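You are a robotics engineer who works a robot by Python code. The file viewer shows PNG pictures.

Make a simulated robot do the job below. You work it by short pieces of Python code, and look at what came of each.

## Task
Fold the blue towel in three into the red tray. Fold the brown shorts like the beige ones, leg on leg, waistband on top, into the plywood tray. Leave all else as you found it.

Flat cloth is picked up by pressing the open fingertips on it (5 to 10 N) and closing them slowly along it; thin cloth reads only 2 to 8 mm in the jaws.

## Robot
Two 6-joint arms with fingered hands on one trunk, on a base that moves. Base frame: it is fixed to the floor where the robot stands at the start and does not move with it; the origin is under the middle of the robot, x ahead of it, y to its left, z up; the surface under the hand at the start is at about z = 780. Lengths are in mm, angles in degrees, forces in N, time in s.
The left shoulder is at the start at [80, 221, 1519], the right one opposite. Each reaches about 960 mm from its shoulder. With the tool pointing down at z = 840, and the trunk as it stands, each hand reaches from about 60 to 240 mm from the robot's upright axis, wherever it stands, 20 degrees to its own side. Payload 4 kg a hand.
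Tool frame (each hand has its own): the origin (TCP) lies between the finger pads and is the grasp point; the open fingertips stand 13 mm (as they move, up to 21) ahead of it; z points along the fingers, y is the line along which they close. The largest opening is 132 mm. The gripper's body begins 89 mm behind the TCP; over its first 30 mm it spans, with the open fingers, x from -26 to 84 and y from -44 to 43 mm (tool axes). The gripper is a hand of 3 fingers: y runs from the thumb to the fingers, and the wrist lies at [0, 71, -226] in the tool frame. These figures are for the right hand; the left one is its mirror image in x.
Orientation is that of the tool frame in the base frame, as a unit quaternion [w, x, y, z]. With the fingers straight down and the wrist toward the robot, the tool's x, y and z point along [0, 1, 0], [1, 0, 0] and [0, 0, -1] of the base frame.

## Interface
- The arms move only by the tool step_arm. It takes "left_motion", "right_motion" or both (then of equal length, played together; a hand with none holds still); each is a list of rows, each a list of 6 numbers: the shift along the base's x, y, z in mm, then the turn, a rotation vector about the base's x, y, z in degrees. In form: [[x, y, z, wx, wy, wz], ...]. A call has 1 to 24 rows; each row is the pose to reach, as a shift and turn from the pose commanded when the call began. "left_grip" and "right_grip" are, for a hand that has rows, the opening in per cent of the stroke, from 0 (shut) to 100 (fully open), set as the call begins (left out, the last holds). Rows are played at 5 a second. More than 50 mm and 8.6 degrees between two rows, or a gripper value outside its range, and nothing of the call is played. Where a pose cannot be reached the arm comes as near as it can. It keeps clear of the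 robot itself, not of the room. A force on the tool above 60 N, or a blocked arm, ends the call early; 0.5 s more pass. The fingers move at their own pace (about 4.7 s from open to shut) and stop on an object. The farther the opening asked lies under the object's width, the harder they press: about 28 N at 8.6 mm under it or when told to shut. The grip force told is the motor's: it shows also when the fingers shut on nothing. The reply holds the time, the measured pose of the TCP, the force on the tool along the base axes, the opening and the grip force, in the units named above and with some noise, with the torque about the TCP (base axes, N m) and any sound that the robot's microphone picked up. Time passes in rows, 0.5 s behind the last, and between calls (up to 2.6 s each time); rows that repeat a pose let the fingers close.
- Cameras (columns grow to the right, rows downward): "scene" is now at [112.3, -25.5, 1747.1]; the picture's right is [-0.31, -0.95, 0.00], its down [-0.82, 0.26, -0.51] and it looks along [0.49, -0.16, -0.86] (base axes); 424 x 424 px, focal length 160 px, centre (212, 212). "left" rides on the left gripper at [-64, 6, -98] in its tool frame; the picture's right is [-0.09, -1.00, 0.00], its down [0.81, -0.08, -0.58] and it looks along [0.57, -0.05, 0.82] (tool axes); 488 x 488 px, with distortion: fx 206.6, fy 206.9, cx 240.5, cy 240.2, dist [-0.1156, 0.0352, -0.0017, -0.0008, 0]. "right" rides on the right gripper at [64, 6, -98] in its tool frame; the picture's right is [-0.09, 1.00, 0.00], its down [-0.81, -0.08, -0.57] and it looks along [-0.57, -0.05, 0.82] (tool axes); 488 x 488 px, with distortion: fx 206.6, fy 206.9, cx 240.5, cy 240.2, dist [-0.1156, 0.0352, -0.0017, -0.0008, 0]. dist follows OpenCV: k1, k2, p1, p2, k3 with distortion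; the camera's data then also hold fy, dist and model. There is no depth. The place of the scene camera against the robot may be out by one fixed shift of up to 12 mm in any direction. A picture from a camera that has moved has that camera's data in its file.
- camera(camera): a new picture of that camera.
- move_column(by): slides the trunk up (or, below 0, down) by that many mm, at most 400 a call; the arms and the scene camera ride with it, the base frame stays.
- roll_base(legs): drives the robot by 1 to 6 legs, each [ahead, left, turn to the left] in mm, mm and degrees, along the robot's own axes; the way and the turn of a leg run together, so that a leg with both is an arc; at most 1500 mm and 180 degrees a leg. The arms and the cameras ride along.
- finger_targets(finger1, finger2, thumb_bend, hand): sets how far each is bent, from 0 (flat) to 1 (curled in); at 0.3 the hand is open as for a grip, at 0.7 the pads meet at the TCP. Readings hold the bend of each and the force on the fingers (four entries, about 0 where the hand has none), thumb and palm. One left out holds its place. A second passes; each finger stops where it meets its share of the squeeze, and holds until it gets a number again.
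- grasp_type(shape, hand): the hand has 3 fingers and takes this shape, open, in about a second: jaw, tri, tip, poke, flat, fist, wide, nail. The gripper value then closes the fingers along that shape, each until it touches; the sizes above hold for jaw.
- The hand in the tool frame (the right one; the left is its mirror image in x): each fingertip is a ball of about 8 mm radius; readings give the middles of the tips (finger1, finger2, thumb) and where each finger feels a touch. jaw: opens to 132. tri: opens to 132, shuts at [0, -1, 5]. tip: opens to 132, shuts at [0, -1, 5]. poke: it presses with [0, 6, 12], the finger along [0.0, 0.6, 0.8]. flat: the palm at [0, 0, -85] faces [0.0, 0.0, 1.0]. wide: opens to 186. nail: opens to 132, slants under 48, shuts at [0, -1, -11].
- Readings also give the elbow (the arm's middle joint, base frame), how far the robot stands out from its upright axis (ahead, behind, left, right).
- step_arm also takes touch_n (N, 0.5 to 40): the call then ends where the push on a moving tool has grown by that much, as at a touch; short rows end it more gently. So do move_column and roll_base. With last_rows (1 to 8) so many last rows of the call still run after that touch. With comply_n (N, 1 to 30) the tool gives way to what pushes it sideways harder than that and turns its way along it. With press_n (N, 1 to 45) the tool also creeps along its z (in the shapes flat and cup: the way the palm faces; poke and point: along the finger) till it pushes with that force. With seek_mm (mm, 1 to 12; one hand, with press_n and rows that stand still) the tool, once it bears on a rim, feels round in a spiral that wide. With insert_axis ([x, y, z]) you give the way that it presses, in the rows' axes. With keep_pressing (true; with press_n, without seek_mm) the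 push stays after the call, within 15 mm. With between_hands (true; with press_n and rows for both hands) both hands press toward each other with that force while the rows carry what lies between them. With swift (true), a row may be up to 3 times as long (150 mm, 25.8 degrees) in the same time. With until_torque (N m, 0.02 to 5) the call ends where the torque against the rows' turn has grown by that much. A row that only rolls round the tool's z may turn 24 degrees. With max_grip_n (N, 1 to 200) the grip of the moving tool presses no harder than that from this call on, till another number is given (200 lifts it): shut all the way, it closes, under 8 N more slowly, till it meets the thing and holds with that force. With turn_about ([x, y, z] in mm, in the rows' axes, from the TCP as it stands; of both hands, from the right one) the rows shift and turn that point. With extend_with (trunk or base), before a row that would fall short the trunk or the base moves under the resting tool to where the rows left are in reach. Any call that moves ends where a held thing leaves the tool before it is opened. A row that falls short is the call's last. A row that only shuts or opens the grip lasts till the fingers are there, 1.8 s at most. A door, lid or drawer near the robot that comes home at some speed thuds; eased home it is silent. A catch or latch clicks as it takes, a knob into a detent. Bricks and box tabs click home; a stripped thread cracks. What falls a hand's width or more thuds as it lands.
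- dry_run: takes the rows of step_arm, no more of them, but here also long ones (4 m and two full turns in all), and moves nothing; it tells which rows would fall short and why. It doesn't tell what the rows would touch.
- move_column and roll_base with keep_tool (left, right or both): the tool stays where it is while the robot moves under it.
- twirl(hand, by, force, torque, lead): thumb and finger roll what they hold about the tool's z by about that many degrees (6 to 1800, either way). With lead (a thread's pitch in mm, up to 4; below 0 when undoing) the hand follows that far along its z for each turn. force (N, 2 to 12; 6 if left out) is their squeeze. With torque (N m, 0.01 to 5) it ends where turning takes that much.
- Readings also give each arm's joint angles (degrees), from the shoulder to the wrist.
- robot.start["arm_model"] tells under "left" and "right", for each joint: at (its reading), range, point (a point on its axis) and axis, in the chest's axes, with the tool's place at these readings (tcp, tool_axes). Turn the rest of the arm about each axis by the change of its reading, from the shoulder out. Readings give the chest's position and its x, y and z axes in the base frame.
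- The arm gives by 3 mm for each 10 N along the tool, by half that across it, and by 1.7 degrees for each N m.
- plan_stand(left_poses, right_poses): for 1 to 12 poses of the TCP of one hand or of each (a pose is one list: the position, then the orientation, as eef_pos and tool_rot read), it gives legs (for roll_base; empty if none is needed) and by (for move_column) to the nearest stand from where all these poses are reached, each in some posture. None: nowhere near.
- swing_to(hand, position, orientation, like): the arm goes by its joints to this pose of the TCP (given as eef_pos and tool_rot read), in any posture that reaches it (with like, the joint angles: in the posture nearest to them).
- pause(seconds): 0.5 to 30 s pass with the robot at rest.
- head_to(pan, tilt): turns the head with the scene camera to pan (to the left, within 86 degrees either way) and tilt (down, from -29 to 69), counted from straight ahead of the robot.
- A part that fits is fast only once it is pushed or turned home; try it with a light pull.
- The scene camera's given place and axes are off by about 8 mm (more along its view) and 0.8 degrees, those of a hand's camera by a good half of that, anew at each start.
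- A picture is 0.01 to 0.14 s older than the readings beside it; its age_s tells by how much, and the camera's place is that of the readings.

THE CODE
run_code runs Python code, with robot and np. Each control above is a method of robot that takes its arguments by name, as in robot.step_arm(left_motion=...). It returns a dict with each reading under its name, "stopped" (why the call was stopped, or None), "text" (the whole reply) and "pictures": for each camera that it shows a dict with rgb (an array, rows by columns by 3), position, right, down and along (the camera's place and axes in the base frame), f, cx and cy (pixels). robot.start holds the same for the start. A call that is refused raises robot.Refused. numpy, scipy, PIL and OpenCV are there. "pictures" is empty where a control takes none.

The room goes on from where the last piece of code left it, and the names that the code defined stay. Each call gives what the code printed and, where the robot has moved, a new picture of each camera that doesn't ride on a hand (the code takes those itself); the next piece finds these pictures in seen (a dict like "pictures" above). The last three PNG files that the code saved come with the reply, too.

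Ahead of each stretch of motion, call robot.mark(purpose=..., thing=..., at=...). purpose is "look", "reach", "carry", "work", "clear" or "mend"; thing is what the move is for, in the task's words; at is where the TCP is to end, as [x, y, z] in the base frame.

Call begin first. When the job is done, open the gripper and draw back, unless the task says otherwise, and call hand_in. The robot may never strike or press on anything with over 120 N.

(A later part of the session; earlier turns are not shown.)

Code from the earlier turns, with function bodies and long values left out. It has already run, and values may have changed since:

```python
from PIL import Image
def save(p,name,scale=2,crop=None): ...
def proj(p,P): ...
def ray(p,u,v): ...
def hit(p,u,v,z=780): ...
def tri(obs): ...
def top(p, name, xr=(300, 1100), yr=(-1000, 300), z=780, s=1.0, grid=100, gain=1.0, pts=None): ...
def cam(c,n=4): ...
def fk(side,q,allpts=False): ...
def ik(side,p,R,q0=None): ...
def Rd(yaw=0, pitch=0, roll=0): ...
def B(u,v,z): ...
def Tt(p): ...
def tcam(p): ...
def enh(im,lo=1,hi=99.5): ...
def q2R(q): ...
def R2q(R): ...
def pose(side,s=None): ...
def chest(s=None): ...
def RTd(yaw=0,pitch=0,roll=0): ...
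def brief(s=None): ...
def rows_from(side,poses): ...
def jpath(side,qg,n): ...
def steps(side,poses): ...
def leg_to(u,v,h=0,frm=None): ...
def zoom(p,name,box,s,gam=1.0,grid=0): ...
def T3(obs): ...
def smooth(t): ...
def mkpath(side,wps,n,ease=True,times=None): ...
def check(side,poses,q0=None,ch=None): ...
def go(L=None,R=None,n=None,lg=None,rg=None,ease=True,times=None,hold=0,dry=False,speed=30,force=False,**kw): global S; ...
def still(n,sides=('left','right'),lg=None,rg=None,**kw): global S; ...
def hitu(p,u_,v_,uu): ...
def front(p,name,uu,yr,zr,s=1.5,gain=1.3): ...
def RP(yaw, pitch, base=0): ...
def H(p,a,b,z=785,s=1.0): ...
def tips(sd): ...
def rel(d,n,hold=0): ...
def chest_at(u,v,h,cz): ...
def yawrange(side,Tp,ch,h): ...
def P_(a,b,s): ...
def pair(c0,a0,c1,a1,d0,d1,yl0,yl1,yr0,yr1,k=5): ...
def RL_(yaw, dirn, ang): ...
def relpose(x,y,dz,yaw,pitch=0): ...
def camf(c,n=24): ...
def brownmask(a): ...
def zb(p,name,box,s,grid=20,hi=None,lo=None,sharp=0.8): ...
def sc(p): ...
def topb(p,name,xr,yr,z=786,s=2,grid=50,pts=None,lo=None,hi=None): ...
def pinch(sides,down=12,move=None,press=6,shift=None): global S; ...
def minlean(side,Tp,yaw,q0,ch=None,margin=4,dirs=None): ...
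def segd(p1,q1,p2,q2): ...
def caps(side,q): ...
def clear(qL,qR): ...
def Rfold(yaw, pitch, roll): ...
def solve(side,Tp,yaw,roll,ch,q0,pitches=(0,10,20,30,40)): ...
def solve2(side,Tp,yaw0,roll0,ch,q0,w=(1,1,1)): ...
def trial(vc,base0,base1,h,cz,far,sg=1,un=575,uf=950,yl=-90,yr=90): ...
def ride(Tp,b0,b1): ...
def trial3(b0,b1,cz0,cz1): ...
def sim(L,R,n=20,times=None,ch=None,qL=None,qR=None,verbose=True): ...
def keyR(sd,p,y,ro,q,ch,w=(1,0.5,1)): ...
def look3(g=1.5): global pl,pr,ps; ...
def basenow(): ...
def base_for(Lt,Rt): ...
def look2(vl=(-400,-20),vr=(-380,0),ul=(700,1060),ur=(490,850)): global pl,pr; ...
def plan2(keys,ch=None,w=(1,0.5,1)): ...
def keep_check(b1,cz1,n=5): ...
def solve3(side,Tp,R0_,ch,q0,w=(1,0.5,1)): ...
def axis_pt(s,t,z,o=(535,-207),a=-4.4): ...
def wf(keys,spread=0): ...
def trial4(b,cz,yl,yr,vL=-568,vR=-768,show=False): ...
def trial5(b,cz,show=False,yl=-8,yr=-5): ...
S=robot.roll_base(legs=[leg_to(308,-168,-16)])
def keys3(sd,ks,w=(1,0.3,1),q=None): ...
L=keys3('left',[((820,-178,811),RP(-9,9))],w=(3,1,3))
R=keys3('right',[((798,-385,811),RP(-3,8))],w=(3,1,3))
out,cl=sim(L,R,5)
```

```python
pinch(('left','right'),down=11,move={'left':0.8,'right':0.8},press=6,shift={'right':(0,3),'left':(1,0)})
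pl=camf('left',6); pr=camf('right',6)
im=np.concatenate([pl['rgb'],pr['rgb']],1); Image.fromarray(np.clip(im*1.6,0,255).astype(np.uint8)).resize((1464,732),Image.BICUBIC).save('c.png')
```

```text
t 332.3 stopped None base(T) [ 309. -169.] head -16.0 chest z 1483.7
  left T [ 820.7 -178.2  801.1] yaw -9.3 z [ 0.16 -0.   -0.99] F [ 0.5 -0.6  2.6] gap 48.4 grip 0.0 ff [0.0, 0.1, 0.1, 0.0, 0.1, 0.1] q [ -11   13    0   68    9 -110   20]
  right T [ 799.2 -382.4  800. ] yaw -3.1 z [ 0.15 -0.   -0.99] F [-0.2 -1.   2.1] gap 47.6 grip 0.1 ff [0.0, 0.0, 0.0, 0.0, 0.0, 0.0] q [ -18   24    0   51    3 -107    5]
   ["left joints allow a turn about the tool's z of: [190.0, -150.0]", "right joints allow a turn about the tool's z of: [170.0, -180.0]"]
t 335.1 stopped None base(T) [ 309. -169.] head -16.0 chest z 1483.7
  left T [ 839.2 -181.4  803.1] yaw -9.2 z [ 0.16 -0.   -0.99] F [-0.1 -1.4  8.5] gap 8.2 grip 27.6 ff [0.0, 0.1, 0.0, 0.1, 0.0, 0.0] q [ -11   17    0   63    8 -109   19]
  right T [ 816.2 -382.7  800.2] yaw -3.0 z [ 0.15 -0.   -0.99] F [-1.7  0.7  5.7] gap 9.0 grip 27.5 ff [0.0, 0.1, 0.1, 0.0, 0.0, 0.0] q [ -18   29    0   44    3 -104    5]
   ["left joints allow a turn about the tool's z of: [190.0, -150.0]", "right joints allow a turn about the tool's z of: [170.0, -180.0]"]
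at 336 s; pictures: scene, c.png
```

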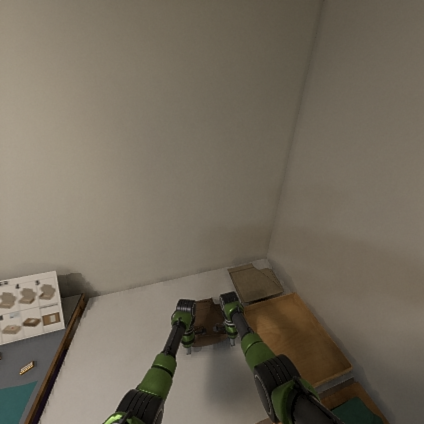

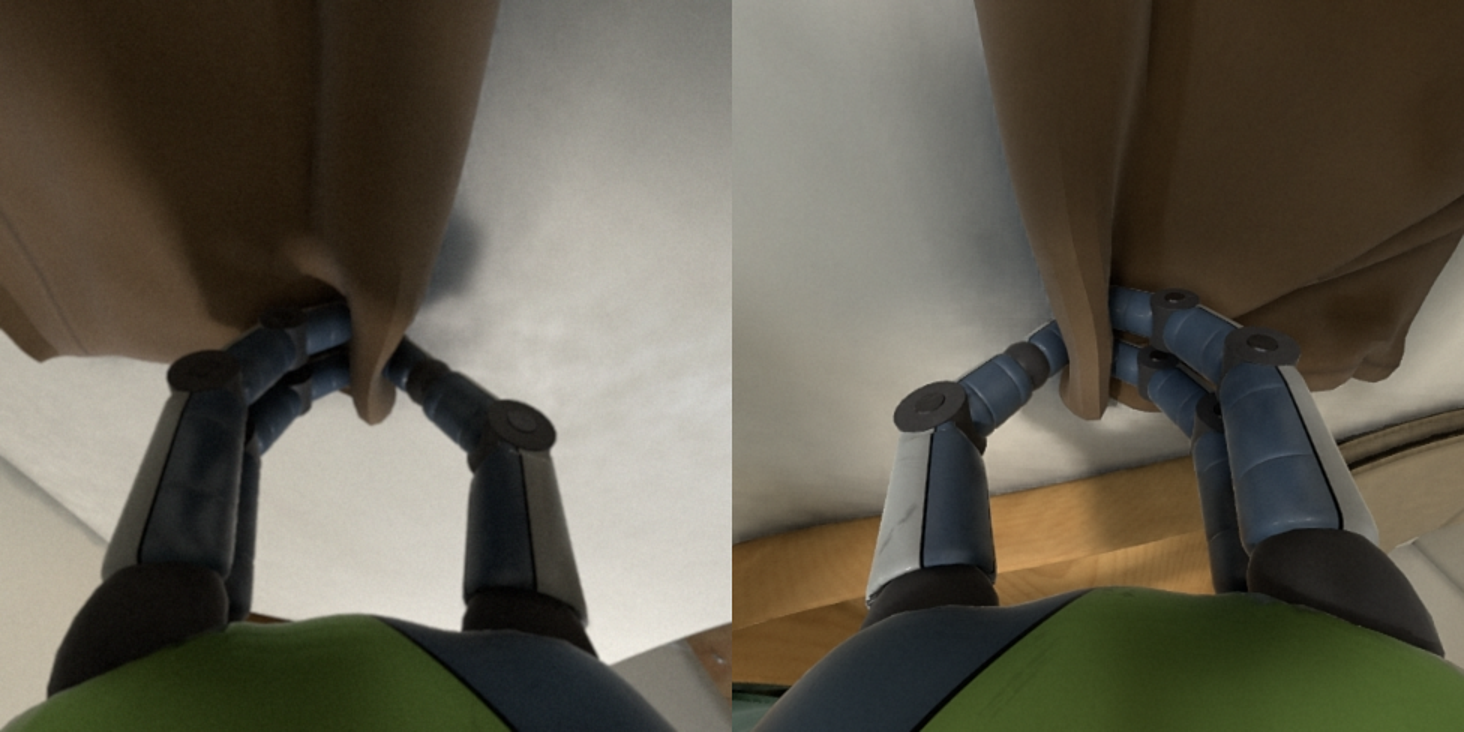

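```python
SP=np.linalg.norm(pose('left')[0][:2]-pose('right')[0][:2]); print(SP)
def pk(keys,sp=None,w=(0.7,0.3,1)):
    L=[];R=[];ql=S['left_joint angles'];qr=S['right_joint angles']; ch=chest(); sp=sp or SP
    for (u,v,z),a,pit in keys:
        d=sp/2*np.array([np.sin(np.radians(a)),np.cos(np.radians(a)),0]); l=np.array([u,v,z])+d; r=np.array([u,v,z])-d
        Rl,ql,e,rv=solve3('left',l,RP(-9+6.5-a,pit,0),ch,ql,w); Rr,qr,e2,rv2=solve3('right',r,RP(-3+6.5-a,pit,0),ch,qr,w)
        L.append((tuple(l),Rl)); R.append((tuple(r),Rr)); print((u,v,z),round(e),rv.round(),round(e2),rv2.round(),round(clear(ql,qr)),ql.round(),qr.round())
    return L,R
L,R=pk([((852,-284,875),6.5,24),((892,-288,975),6,42),((905,-305,1075),5,57)],sp=SP+1)
out,cl=sim(L,R,18)
robot.mark(purpose='carry',thing='brown shorts',at=list(B(*L[-1][0])))
if min(cl)>0 and go(L=L,R=R,n=18): look3()
```

```text
202.5756648761149
(852, -284, 875) 0 [-0. -0.  0.] 0 [-0.  1.  0.] 13 [ -13.   10.    0.   84.    3. -111.   22.] [ -18.   18.    0.   73.    3. -108.    5.]
(892, -288, 975) 0 [0. 0. 0.] 0 [-0.  0. -0.] 14 [ -15.    7.    0.  101.   -6. -109.   23.] [ -17.   13.    0.   93.    2. -105.    4.]
(905, -305, 1075) 0 [0. 0. 0.] 0 [ 0. -0. -0.] 14 [ -20.    7.    0.  113.  -15. -109.   25.] [ -15.   11.    0.  108.    1. -102.    1.]
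errL [0 0 0 0 0 0 0 0 0 0 0 0 0 0 0 0 0 0]
errR [0 0 0 0 0 0 0 0 0 0 0 0 0 0 0 0 0 0]
clear [12 12 12 12 13 13 13 14 14 14 14 14 14 14 14 14 14 14]
qL [ -20.    7.    0.  113.  -15. -109.   25.] qR [ -15.   11.    0.  108.    1. -102.    1.]
t 340.6 stopped None base(T) [ 309. -169.] head -16.0 chest z 1483.6
  left T [ 914.1 -203.5 1072. ] yaw -13.3 z [ 0.84  0.   -0.55] F [ 0.7 -3.7 -1.5] gap 8.2 grip 27.9 ff [0.1, 0.0, 0.0, 0.0, 0.1, 0.0] q [ -20    6    0  114  -15 -109   25]
  right T [ 896.2 -406.6 1073.1] yaw -2.5 z [ 0.83 -0.   -0.55] F [0.2 1.1 0. ] gap 9.4 grip 28.7 ff [0.0, 0.0, 0.1, 0.0, 0.0, 0.1] q [ -16   10    0  109    1 -103    1]
   ["left joints allow a turn about the tool's z of: [200.0, -130.0]", "right joints allow a turn about the tool's z of: [170.0, -170.0]"]
at 342 s; pictures: scene, c.png, b.png
```

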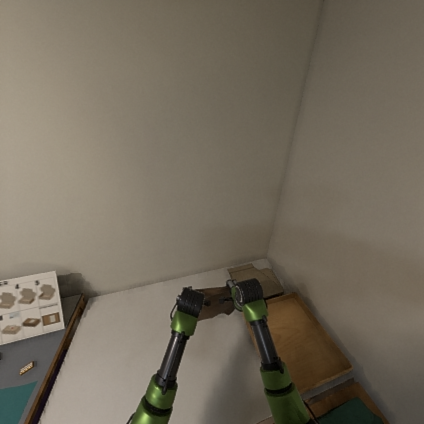

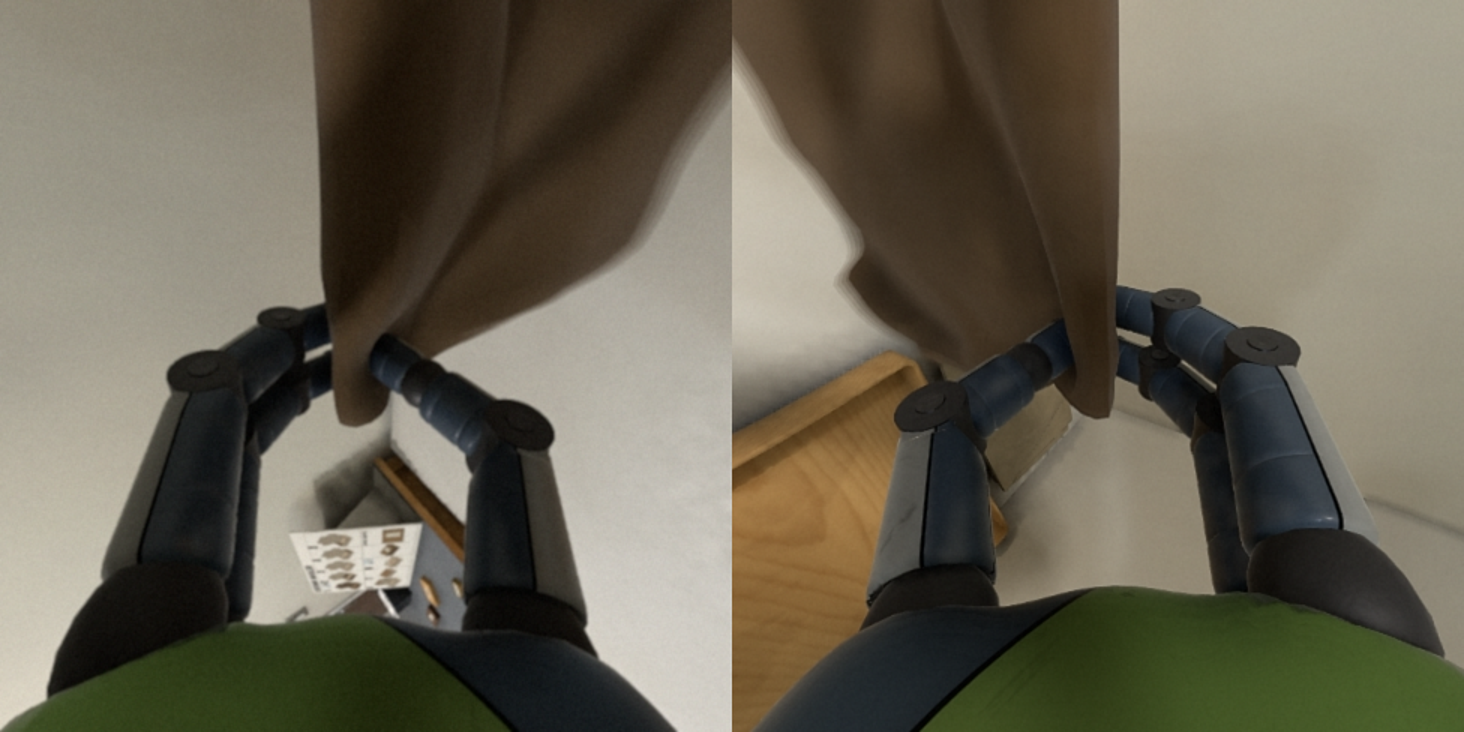

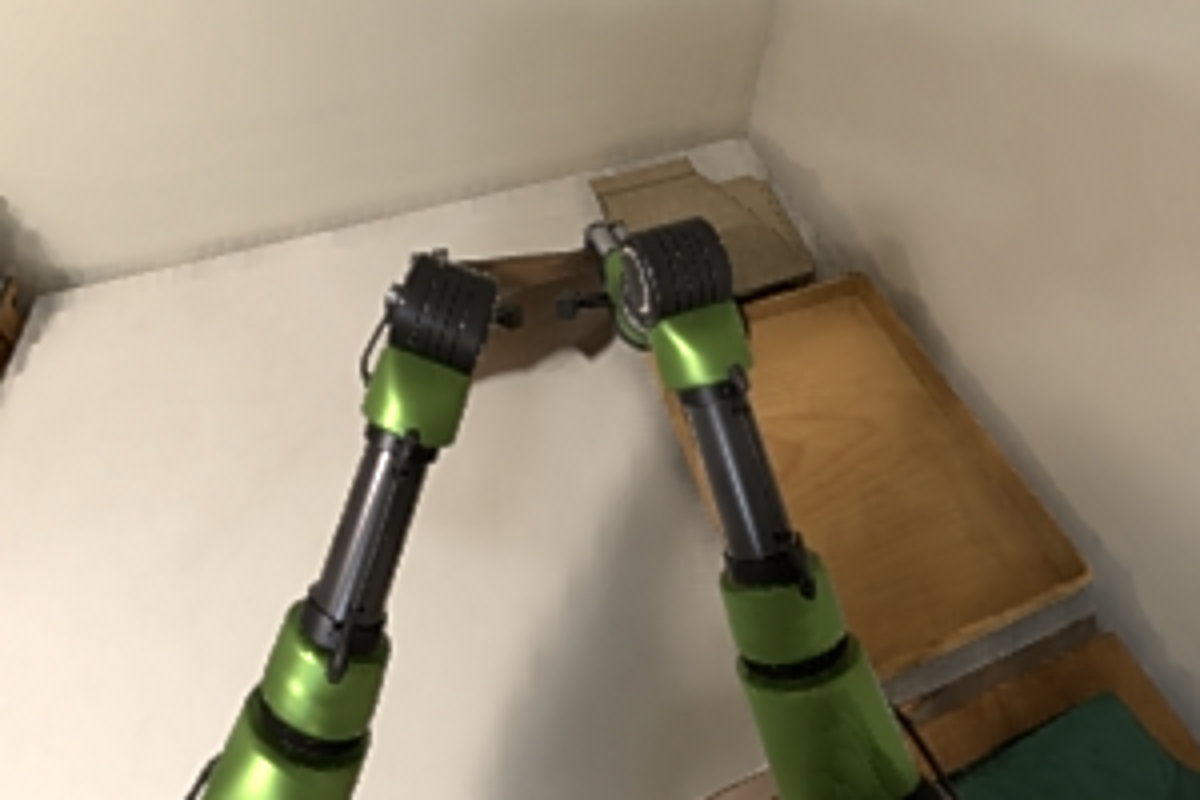

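```python
ps=sc(camf('scene',16)); pl=camf('left',10); pr=camf('right',10)
zb(pl,'a.png',(150,0,488,320),3); zb(pr,'b.png',(0,0,338,320),3); zb(ps,'c.png',(170,270,270,340),10,grid=10)
```

```text
at 342 s; pictures: a.png, b.png, c.png
```

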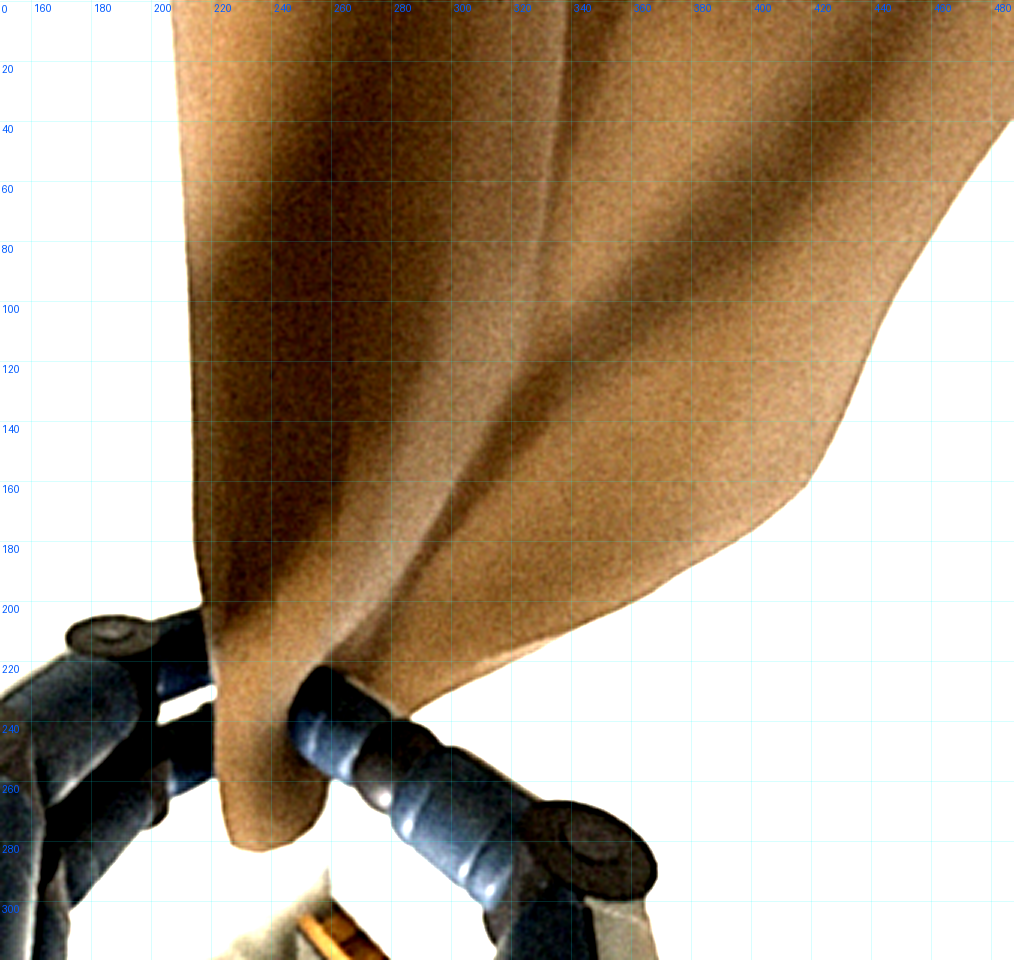

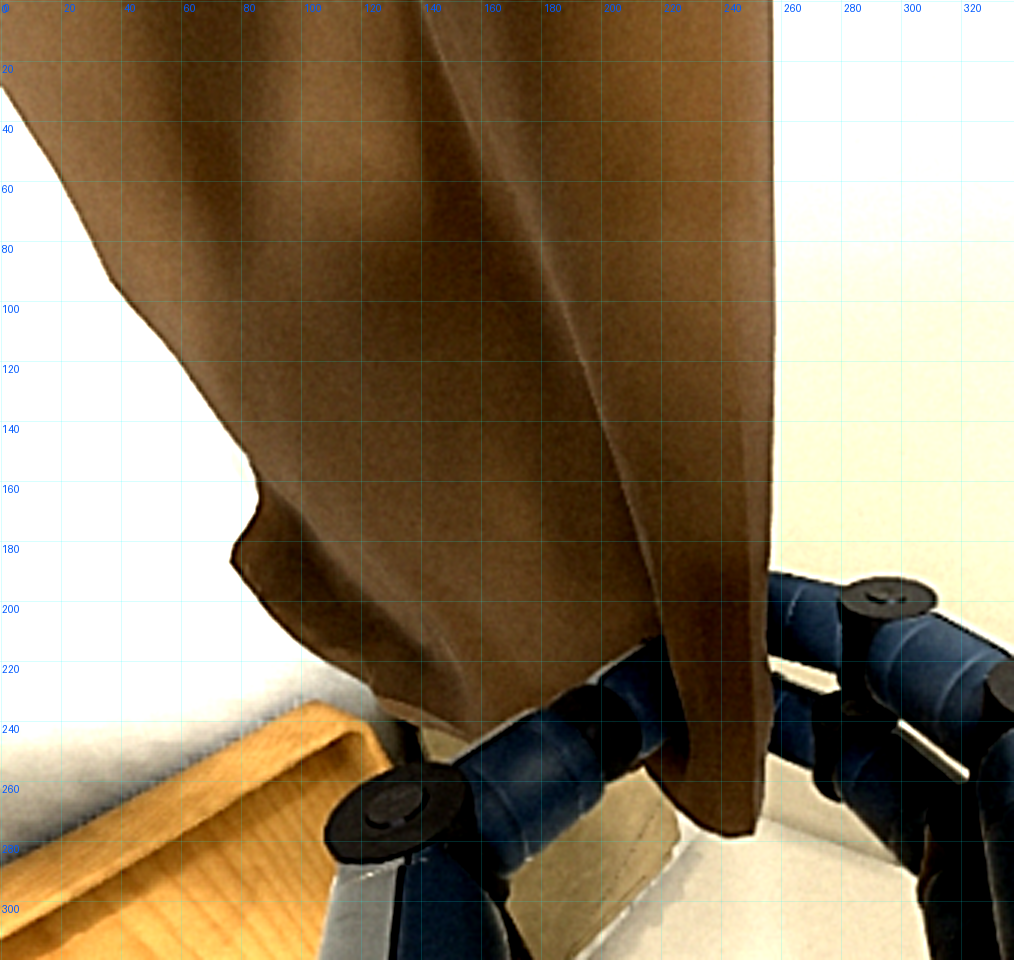

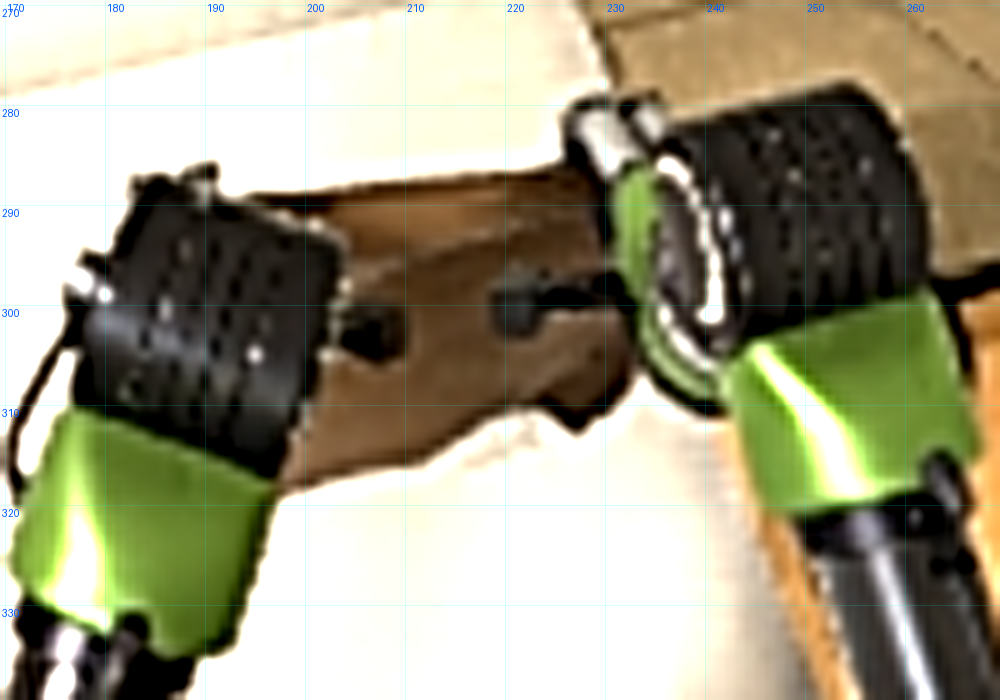

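```python
print(T3([(pr,76.5,186.5),(ps,227,312.5)]))
print(T3([(pr,84,160),(ps,223,310)]))
def ray_u(p,a,b,u):
    o=Tt(p['position']); x=Tt(hit(p,a,b,700.))-o; return (o+x*(u-o[0])/x[0]).round()
for u in (900,925,950): print(u,ray_u(pl,418,162,u),ray_u(ps,197,319,u),ray_u(ps,211,316,u),ray_u(pr,36,93,u))
```

```text
(array([ 891.2, -401.4,  849.1]), array([3.6, 0.7]))
(array([ 899.3, -376.7,  877.3]), array([7.1, 1.4]))
900 [ 900. -216.  873.] [ 900. -241.  857.] [ 900. -317.  844.] [ 900. -310.  857.]
925 [ 925. -197.  782.] [ 925. -244.  806.] [ 925. -324.  793.] [ 925. -300.  772.]
950 [ 950. -178.  691.] [ 950. -246.  756.] [ 950. -331.  742.] [ 950. -290.  687.]
at 342 s; pictures: none, as the robot has not moved
```

```python
L,R=pk([((890,-480,1082),2.5,57),((872,-670,1062),0,52)],sp=SP)
out,cl=sim(L,R,20)
robot.mark(purpose='carry',thing='brown shorts',at=list(B(*L[-1][0])))
if min(cl)>0 and go(L=L,R=R,n=20):
    look3()
```

```text
(890, -480, 1082) 0 [-0. -1. -0.] 0 [-0. -0. -0.] 12 [ -38.   22.    0.   93.  -17. -106.   45.] [   7.   15.    0.  104.    6. -103.  -22.]
(872, -670, 1062) 0 [-0. -1. -0.] 0 [-0. -0. -0.] 12 [-48.  51.   0.  41. -12. -88.  62.] [ 25.  29.   0.  80.   6. -99. -42.]
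errL [0 0 0 0 0 0 0 0 0 0 0 0 0 0 0 0 0 0 0 0]
errR [0 0 0 0 0 0 0 0 0 0 0 0 0 0 0 0 0 0 0 0]
clear [14 14 13 13 13 13 13 13 13 13 13 12 12 12 12 12 12 12 12 12]
qL [-48.  51.   0.  41. -12. -88.  62.] qR [ 25.  29.   0.  80.   6. -99. -42.]
t 347.8 stopped None base(T) [ 309. -169.] head -16.0 chest z 1483.6
  left T [ 871.7 -568.8 1062.3] yaw -4.5 z [ 0.8  -0.01 -0.6 ] F [ 0.8 -3.6 -1. ] gap 7.8 grip 28.2 ff [0.0, 0.0, 0.0, 0.0, 0.1, 0.0] q [-48  49   0  45 -12 -90  62]
  right T [ 872.5 -772.1 1062.2] yaw 5.8 z [ 0.79  0.   -0.62] F [0.3 1.2 0.4] gap 9.4 grip 27.3 ff [0.1, 0.1, 0.0, 0.1, 0.1, 0.1] q [  25   29    0   82    6 -100  -42]
   ["left joints allow a turn about the tool's z of: [20.0, -100.0]", "right joints allow a turn about the tool's z of: [220.0, -120.0]"]
at 348 s; pictures: scene, c.png, b.png
```

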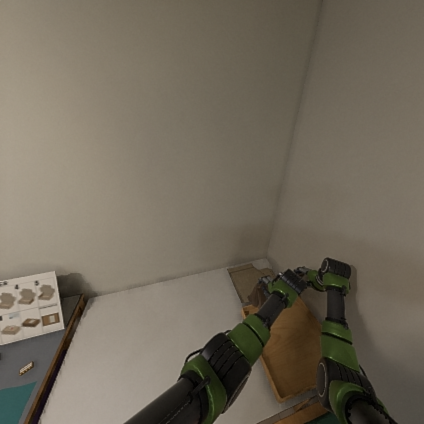

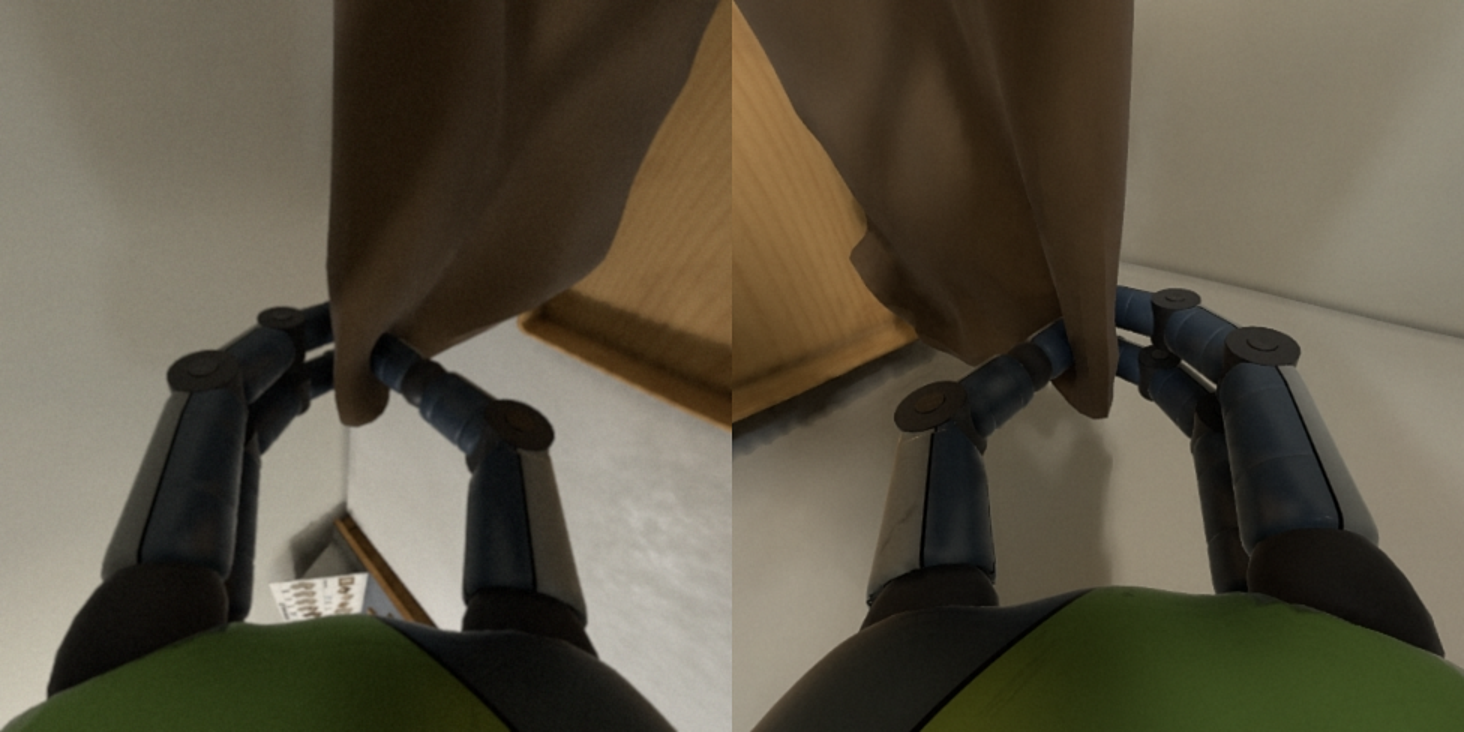

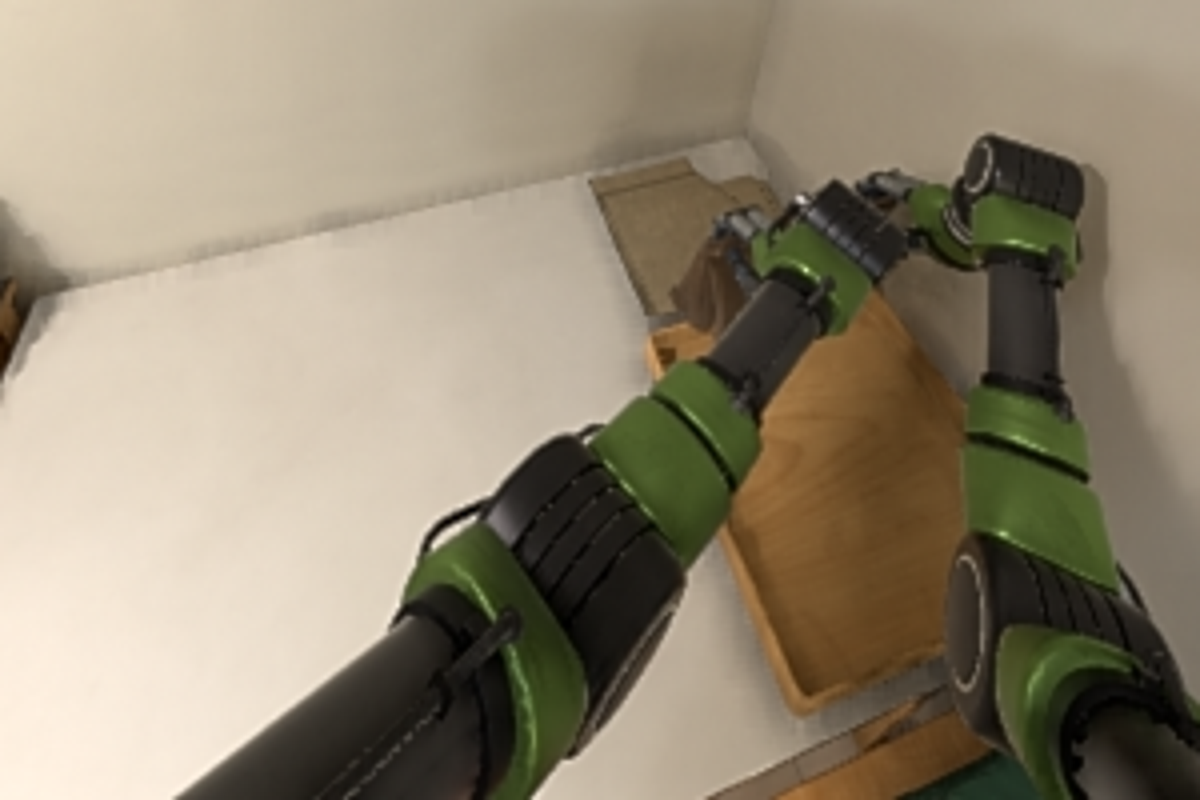

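```python
ps=sc(camf('scene',20)); pl=camf('left',10); pr=camf('right',10)
zb(ps,'c.png',(230,262,320,332),11,grid=10)
top(tcam(pl),'a.png',(600,960),(-720,-440),z=820,s=2.5,grid=20,gain=1.8)
top(tcam(pr),'b.png',(600,960),(-920,-640),z=820,s=2.5,grid=20,gain=1.8)
def ray_v(p,a,b,v):
    o=Tt(p['position']); x=Tt(hit(p,a,b,700.))-o; return (o+x*(v-o[1])/x[1]).round()
for v in (-535,-550,-570): print(v,ray_v(ps,248,297.5,v),ray_v(ps,255,307,v),ray_v(pl,405,172,v))
print(T3([(pl,405,172),(ps,256,307)]))
```

```text
-535 [ 907. -535.  904.] [ 836. -535.  932.] [ 912. -535.  591.]
-550 [ 927. -550.  866.] [ 853. -550.  895.] [ 894. -550.  673.]
-570 [ 954. -570.  815.] [ 876. -570.  846.] [ 870. -570.  783.]
(array([ 865. , -577.7,  846.2]), array([9.9, 2. ]))
at 348 s; pictures: c.png, a.png, b.png
```

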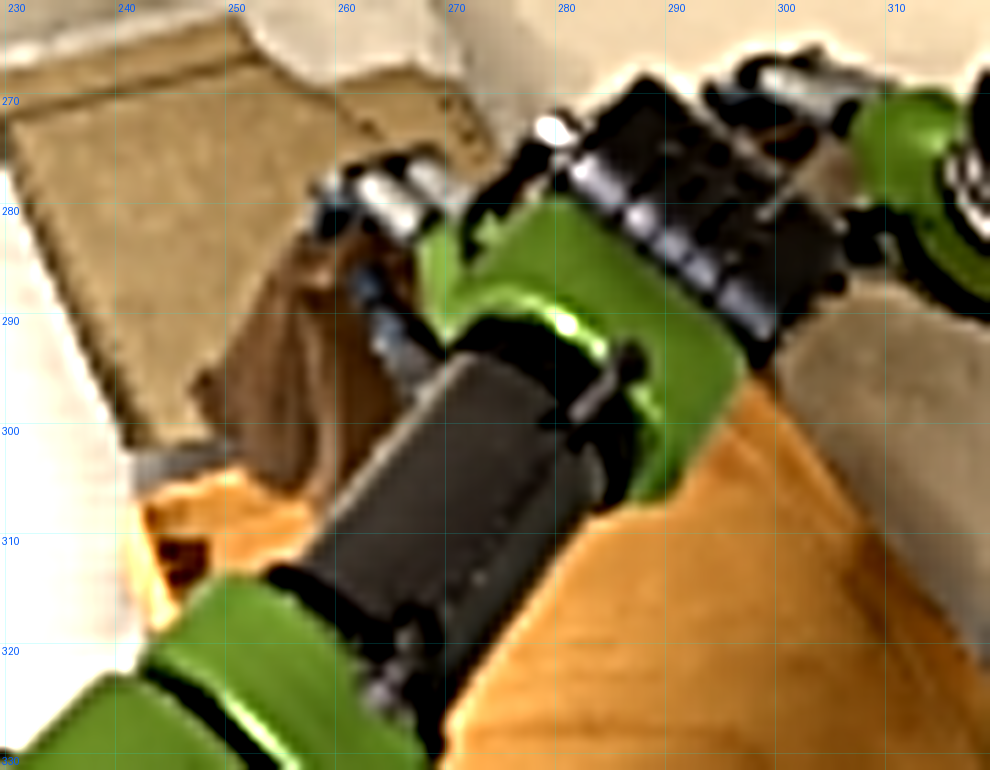

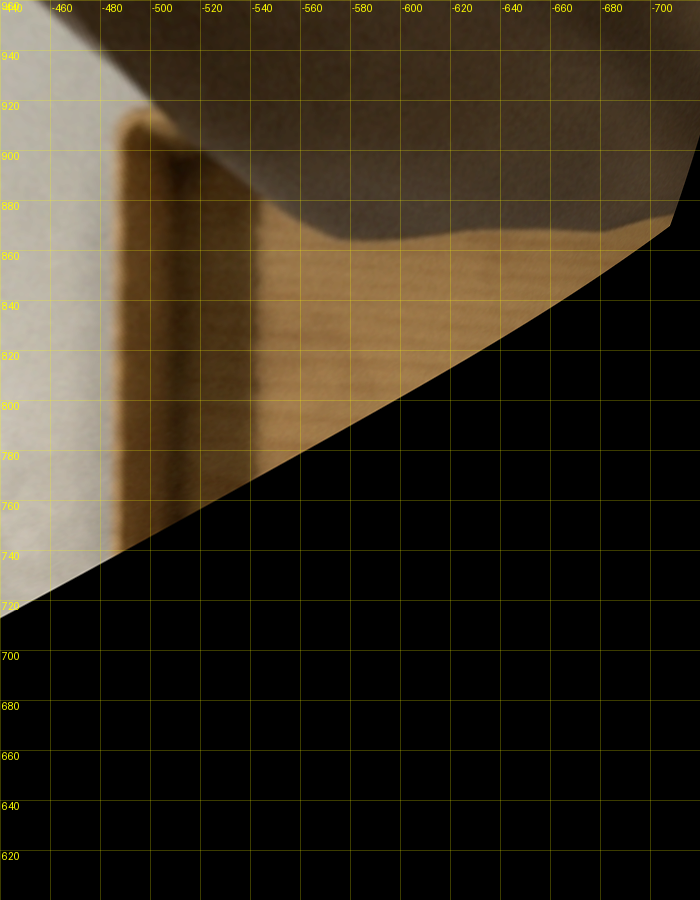

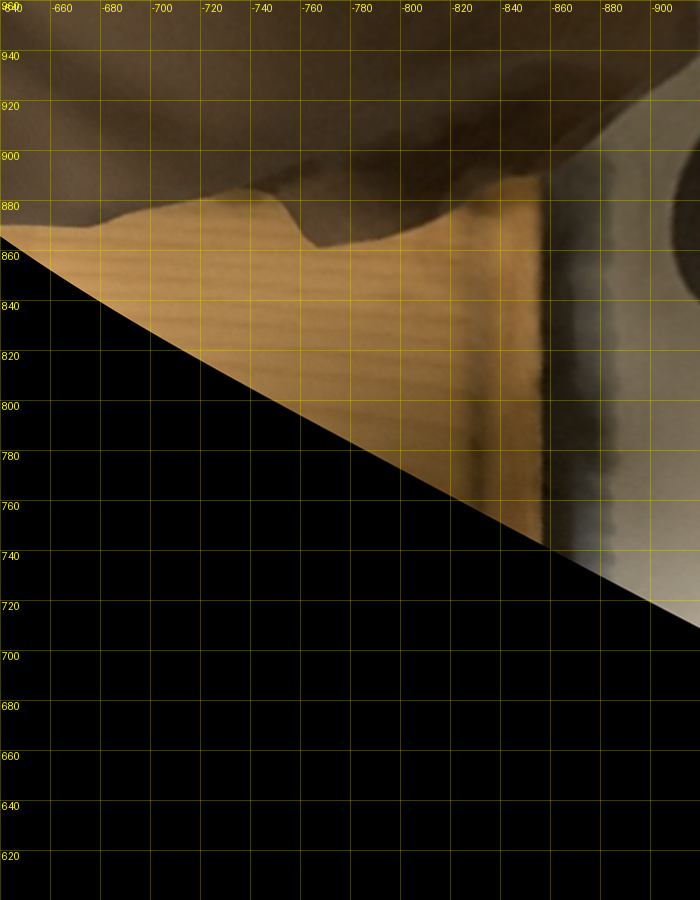

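```python
L,R=pk([((850,-665,1026),0,47),((818,-661,992),0,43),((760,-660,945),0,37),((700,-660,888),0,32),((652,-660,832),0,27)],sp=SP)
out,cl=sim(L,R,22)
robot.mark(purpose='carry',thing='brown shorts',at=list(B(*L[-1][0])))
if min(cl)>0 and go(L=L,R=R,n=22):
    ps=sc(camf('scene',16)); pl=camf('left',10); pr=camf('right',10)
    im=np.concatenate([pl['rgb'],pr['rgb']],1); Image.fromarray(np.clip(im*1.7,0,255).astype(np.uint8)).resize((1464,732),Image.BICUBIC).save('c.png')
    top(tcam(ps),'a.png',(500,980),(-920,-440),z=800,s=2,grid=20,gain=2.0)
```

```text
(850, -665, 1026) 0 [ 0. -0.  0.] 0 [0. 0. 0.] 12 [-48.  50.   0.  40.  -7. -88.  62.] [  25.   27.    0.   80.    3. -100.  -43.]
(818, -661, 992) 0 [0. 0. 0.] 0 [0. 0. 0.] 12 [-49.  48.   0.  40.  -3. -88.  63.] [  26.   24.    0.   80.    0. -101.  -45.]
(760, -660, 945) 0 [0. 0. 0.] 0 [0. 0. 0.] 12 [-52.  45.   0.  38.   2. -86.  66.] [  29.   19.    0.   82.   -4. -101.  -48.]
(700, -660, 888) 0 [0. 0. 0.] 0 [-0.  0. -0.] 12 [-55.  46.   0.  27.   7. -78.  68.] [ 32.  14.   0.  80.  -8. -98. -52.]
(652, -660, 832) 0 [-4. -3. -0.] 0 [-0.  0.  0.] 19 [-58.  47.   0.  16.  12. -63.  66.] [ 35.  12.   0.  74. -12. -93. -53.]
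errL [0 0 0 0 0 0 0 0 0 0 0 0 0 0 0 0 0 0 0 0 0 0]
errR [0 0 0 0 0 0 0 0 0 0 0 0 0 0 0 0 0 0 0 0 0 0]
clear [13 13 12 12 12 12 12 12 12 12 12 12 12 12 12 12 13 15 16 17 18 19]
qL [-58.  47.   0.  16.  12. -63.  66.] qR [ 35.  12.   0.  74. -12. -93. -53.]
t 353.1 stopped None base(T) [ 309. -169.] head -16.0 chest z 1483.6
  left T [ 651.4 -558.2  832.1] yaw -0.5 z [ 0.49 -0.08 -0.87] F [ 1.1 -1.7  0.8] gap 7.4 grip 28.2 ff [0.0, 0.0, 0.0, 0.0, 0.0, 0.0] q [-59  42   0  25  12 -67  67]
  right T [ 652.1 -760.3  832. ] yaw 3.7 z [ 0.46 -0.   -0.89] F [0.1 0.1 0.9] gap 9.4 grip 28.2 ff [0.0, 0.0, 0.1, 0.0, 0.0, 0.1] q [ 35  12   0  75 -11 -93 -53]
   ["left joints allow a turn about the tool's z of: [0.0, -80.0]", "right joints allow a turn about the tool's z of: [240.0, -110.0]"]
at 355 s; pictures: scene, c.png, a.png
```

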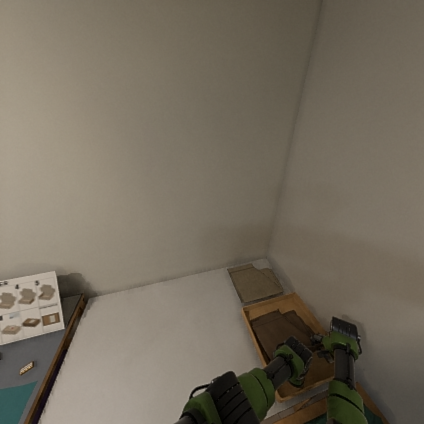

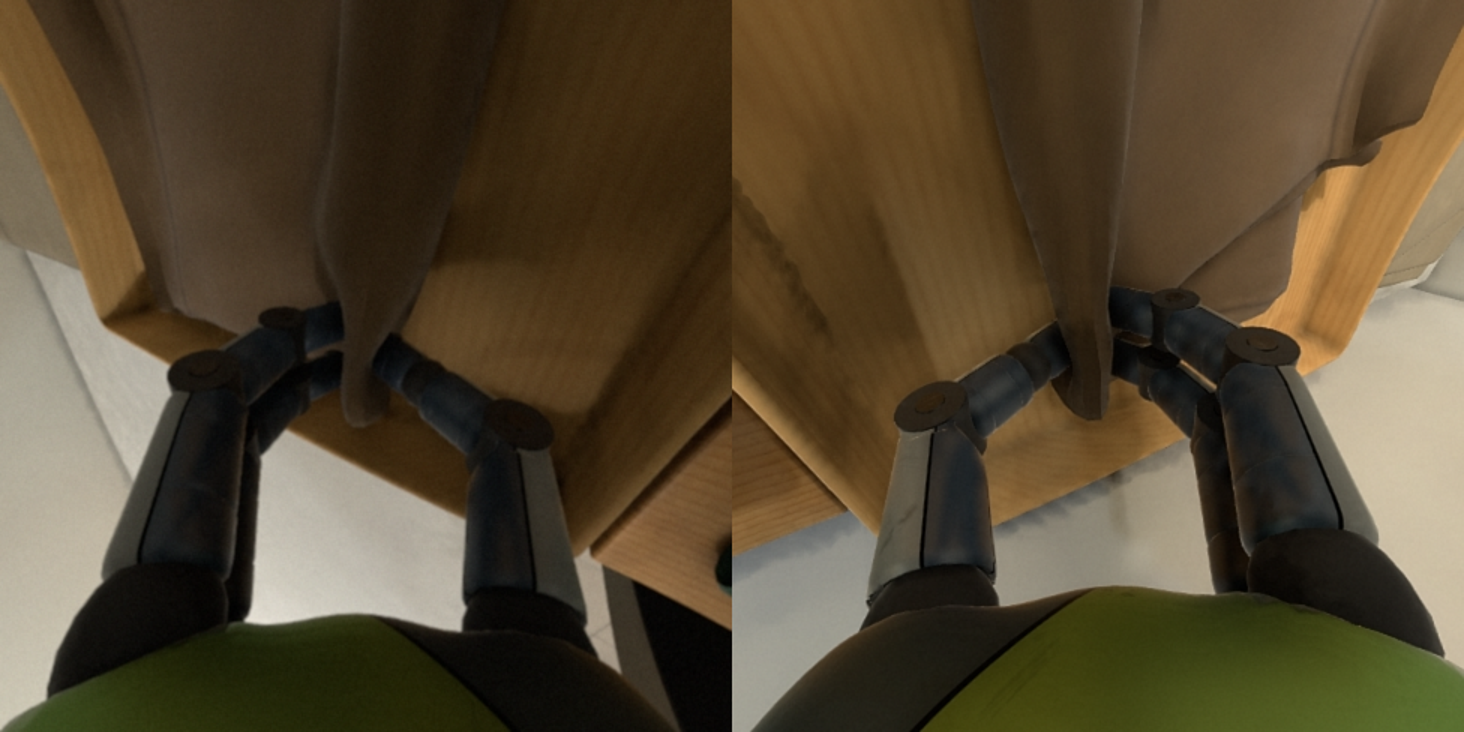

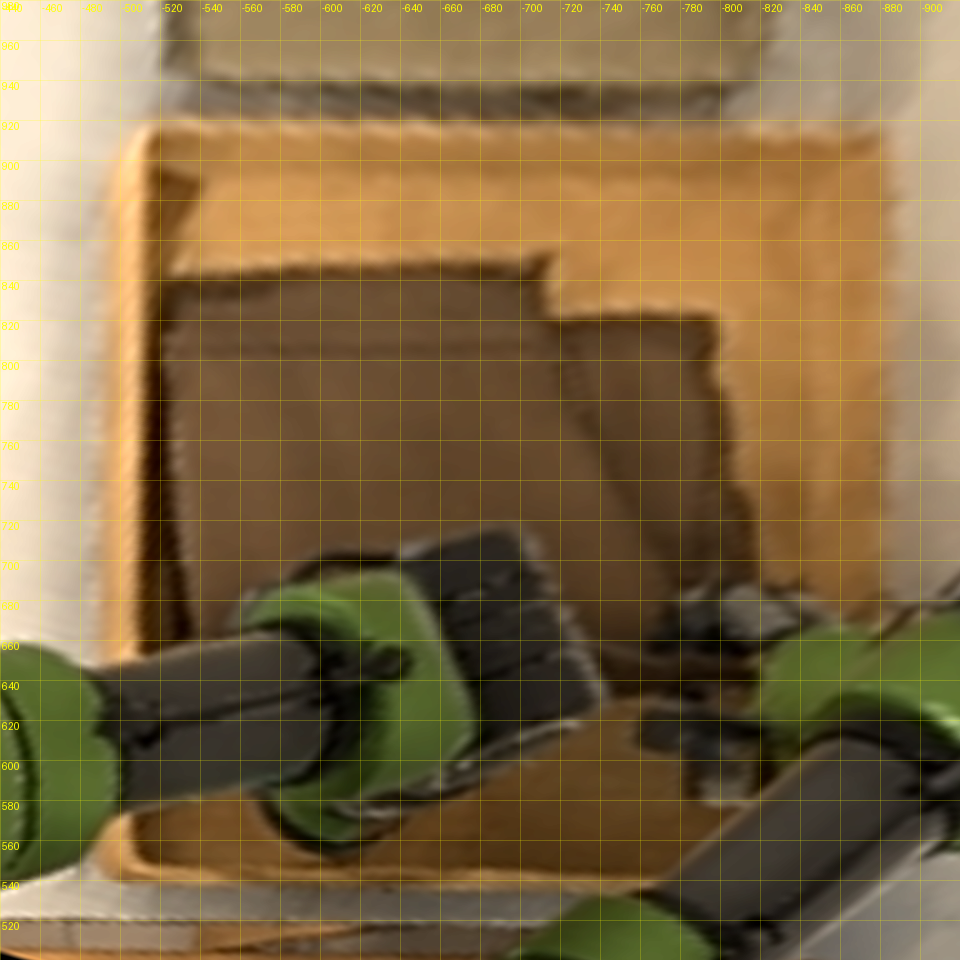

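```python
top(tcam(pl),'a.png',(540,940),(-700,-440),z=795,s=2.5,grid=20,gain=2.2)
top(tcam(pr),'b.png',(540,940),(-900,-640),z=795,s=2.5,grid=20,gain=1.9)
zb(pl,'c.png',(40,100,260,300),4.5,grid=0)
```

```text
at 355 s; pictures: a.png, b.png, c.png
```

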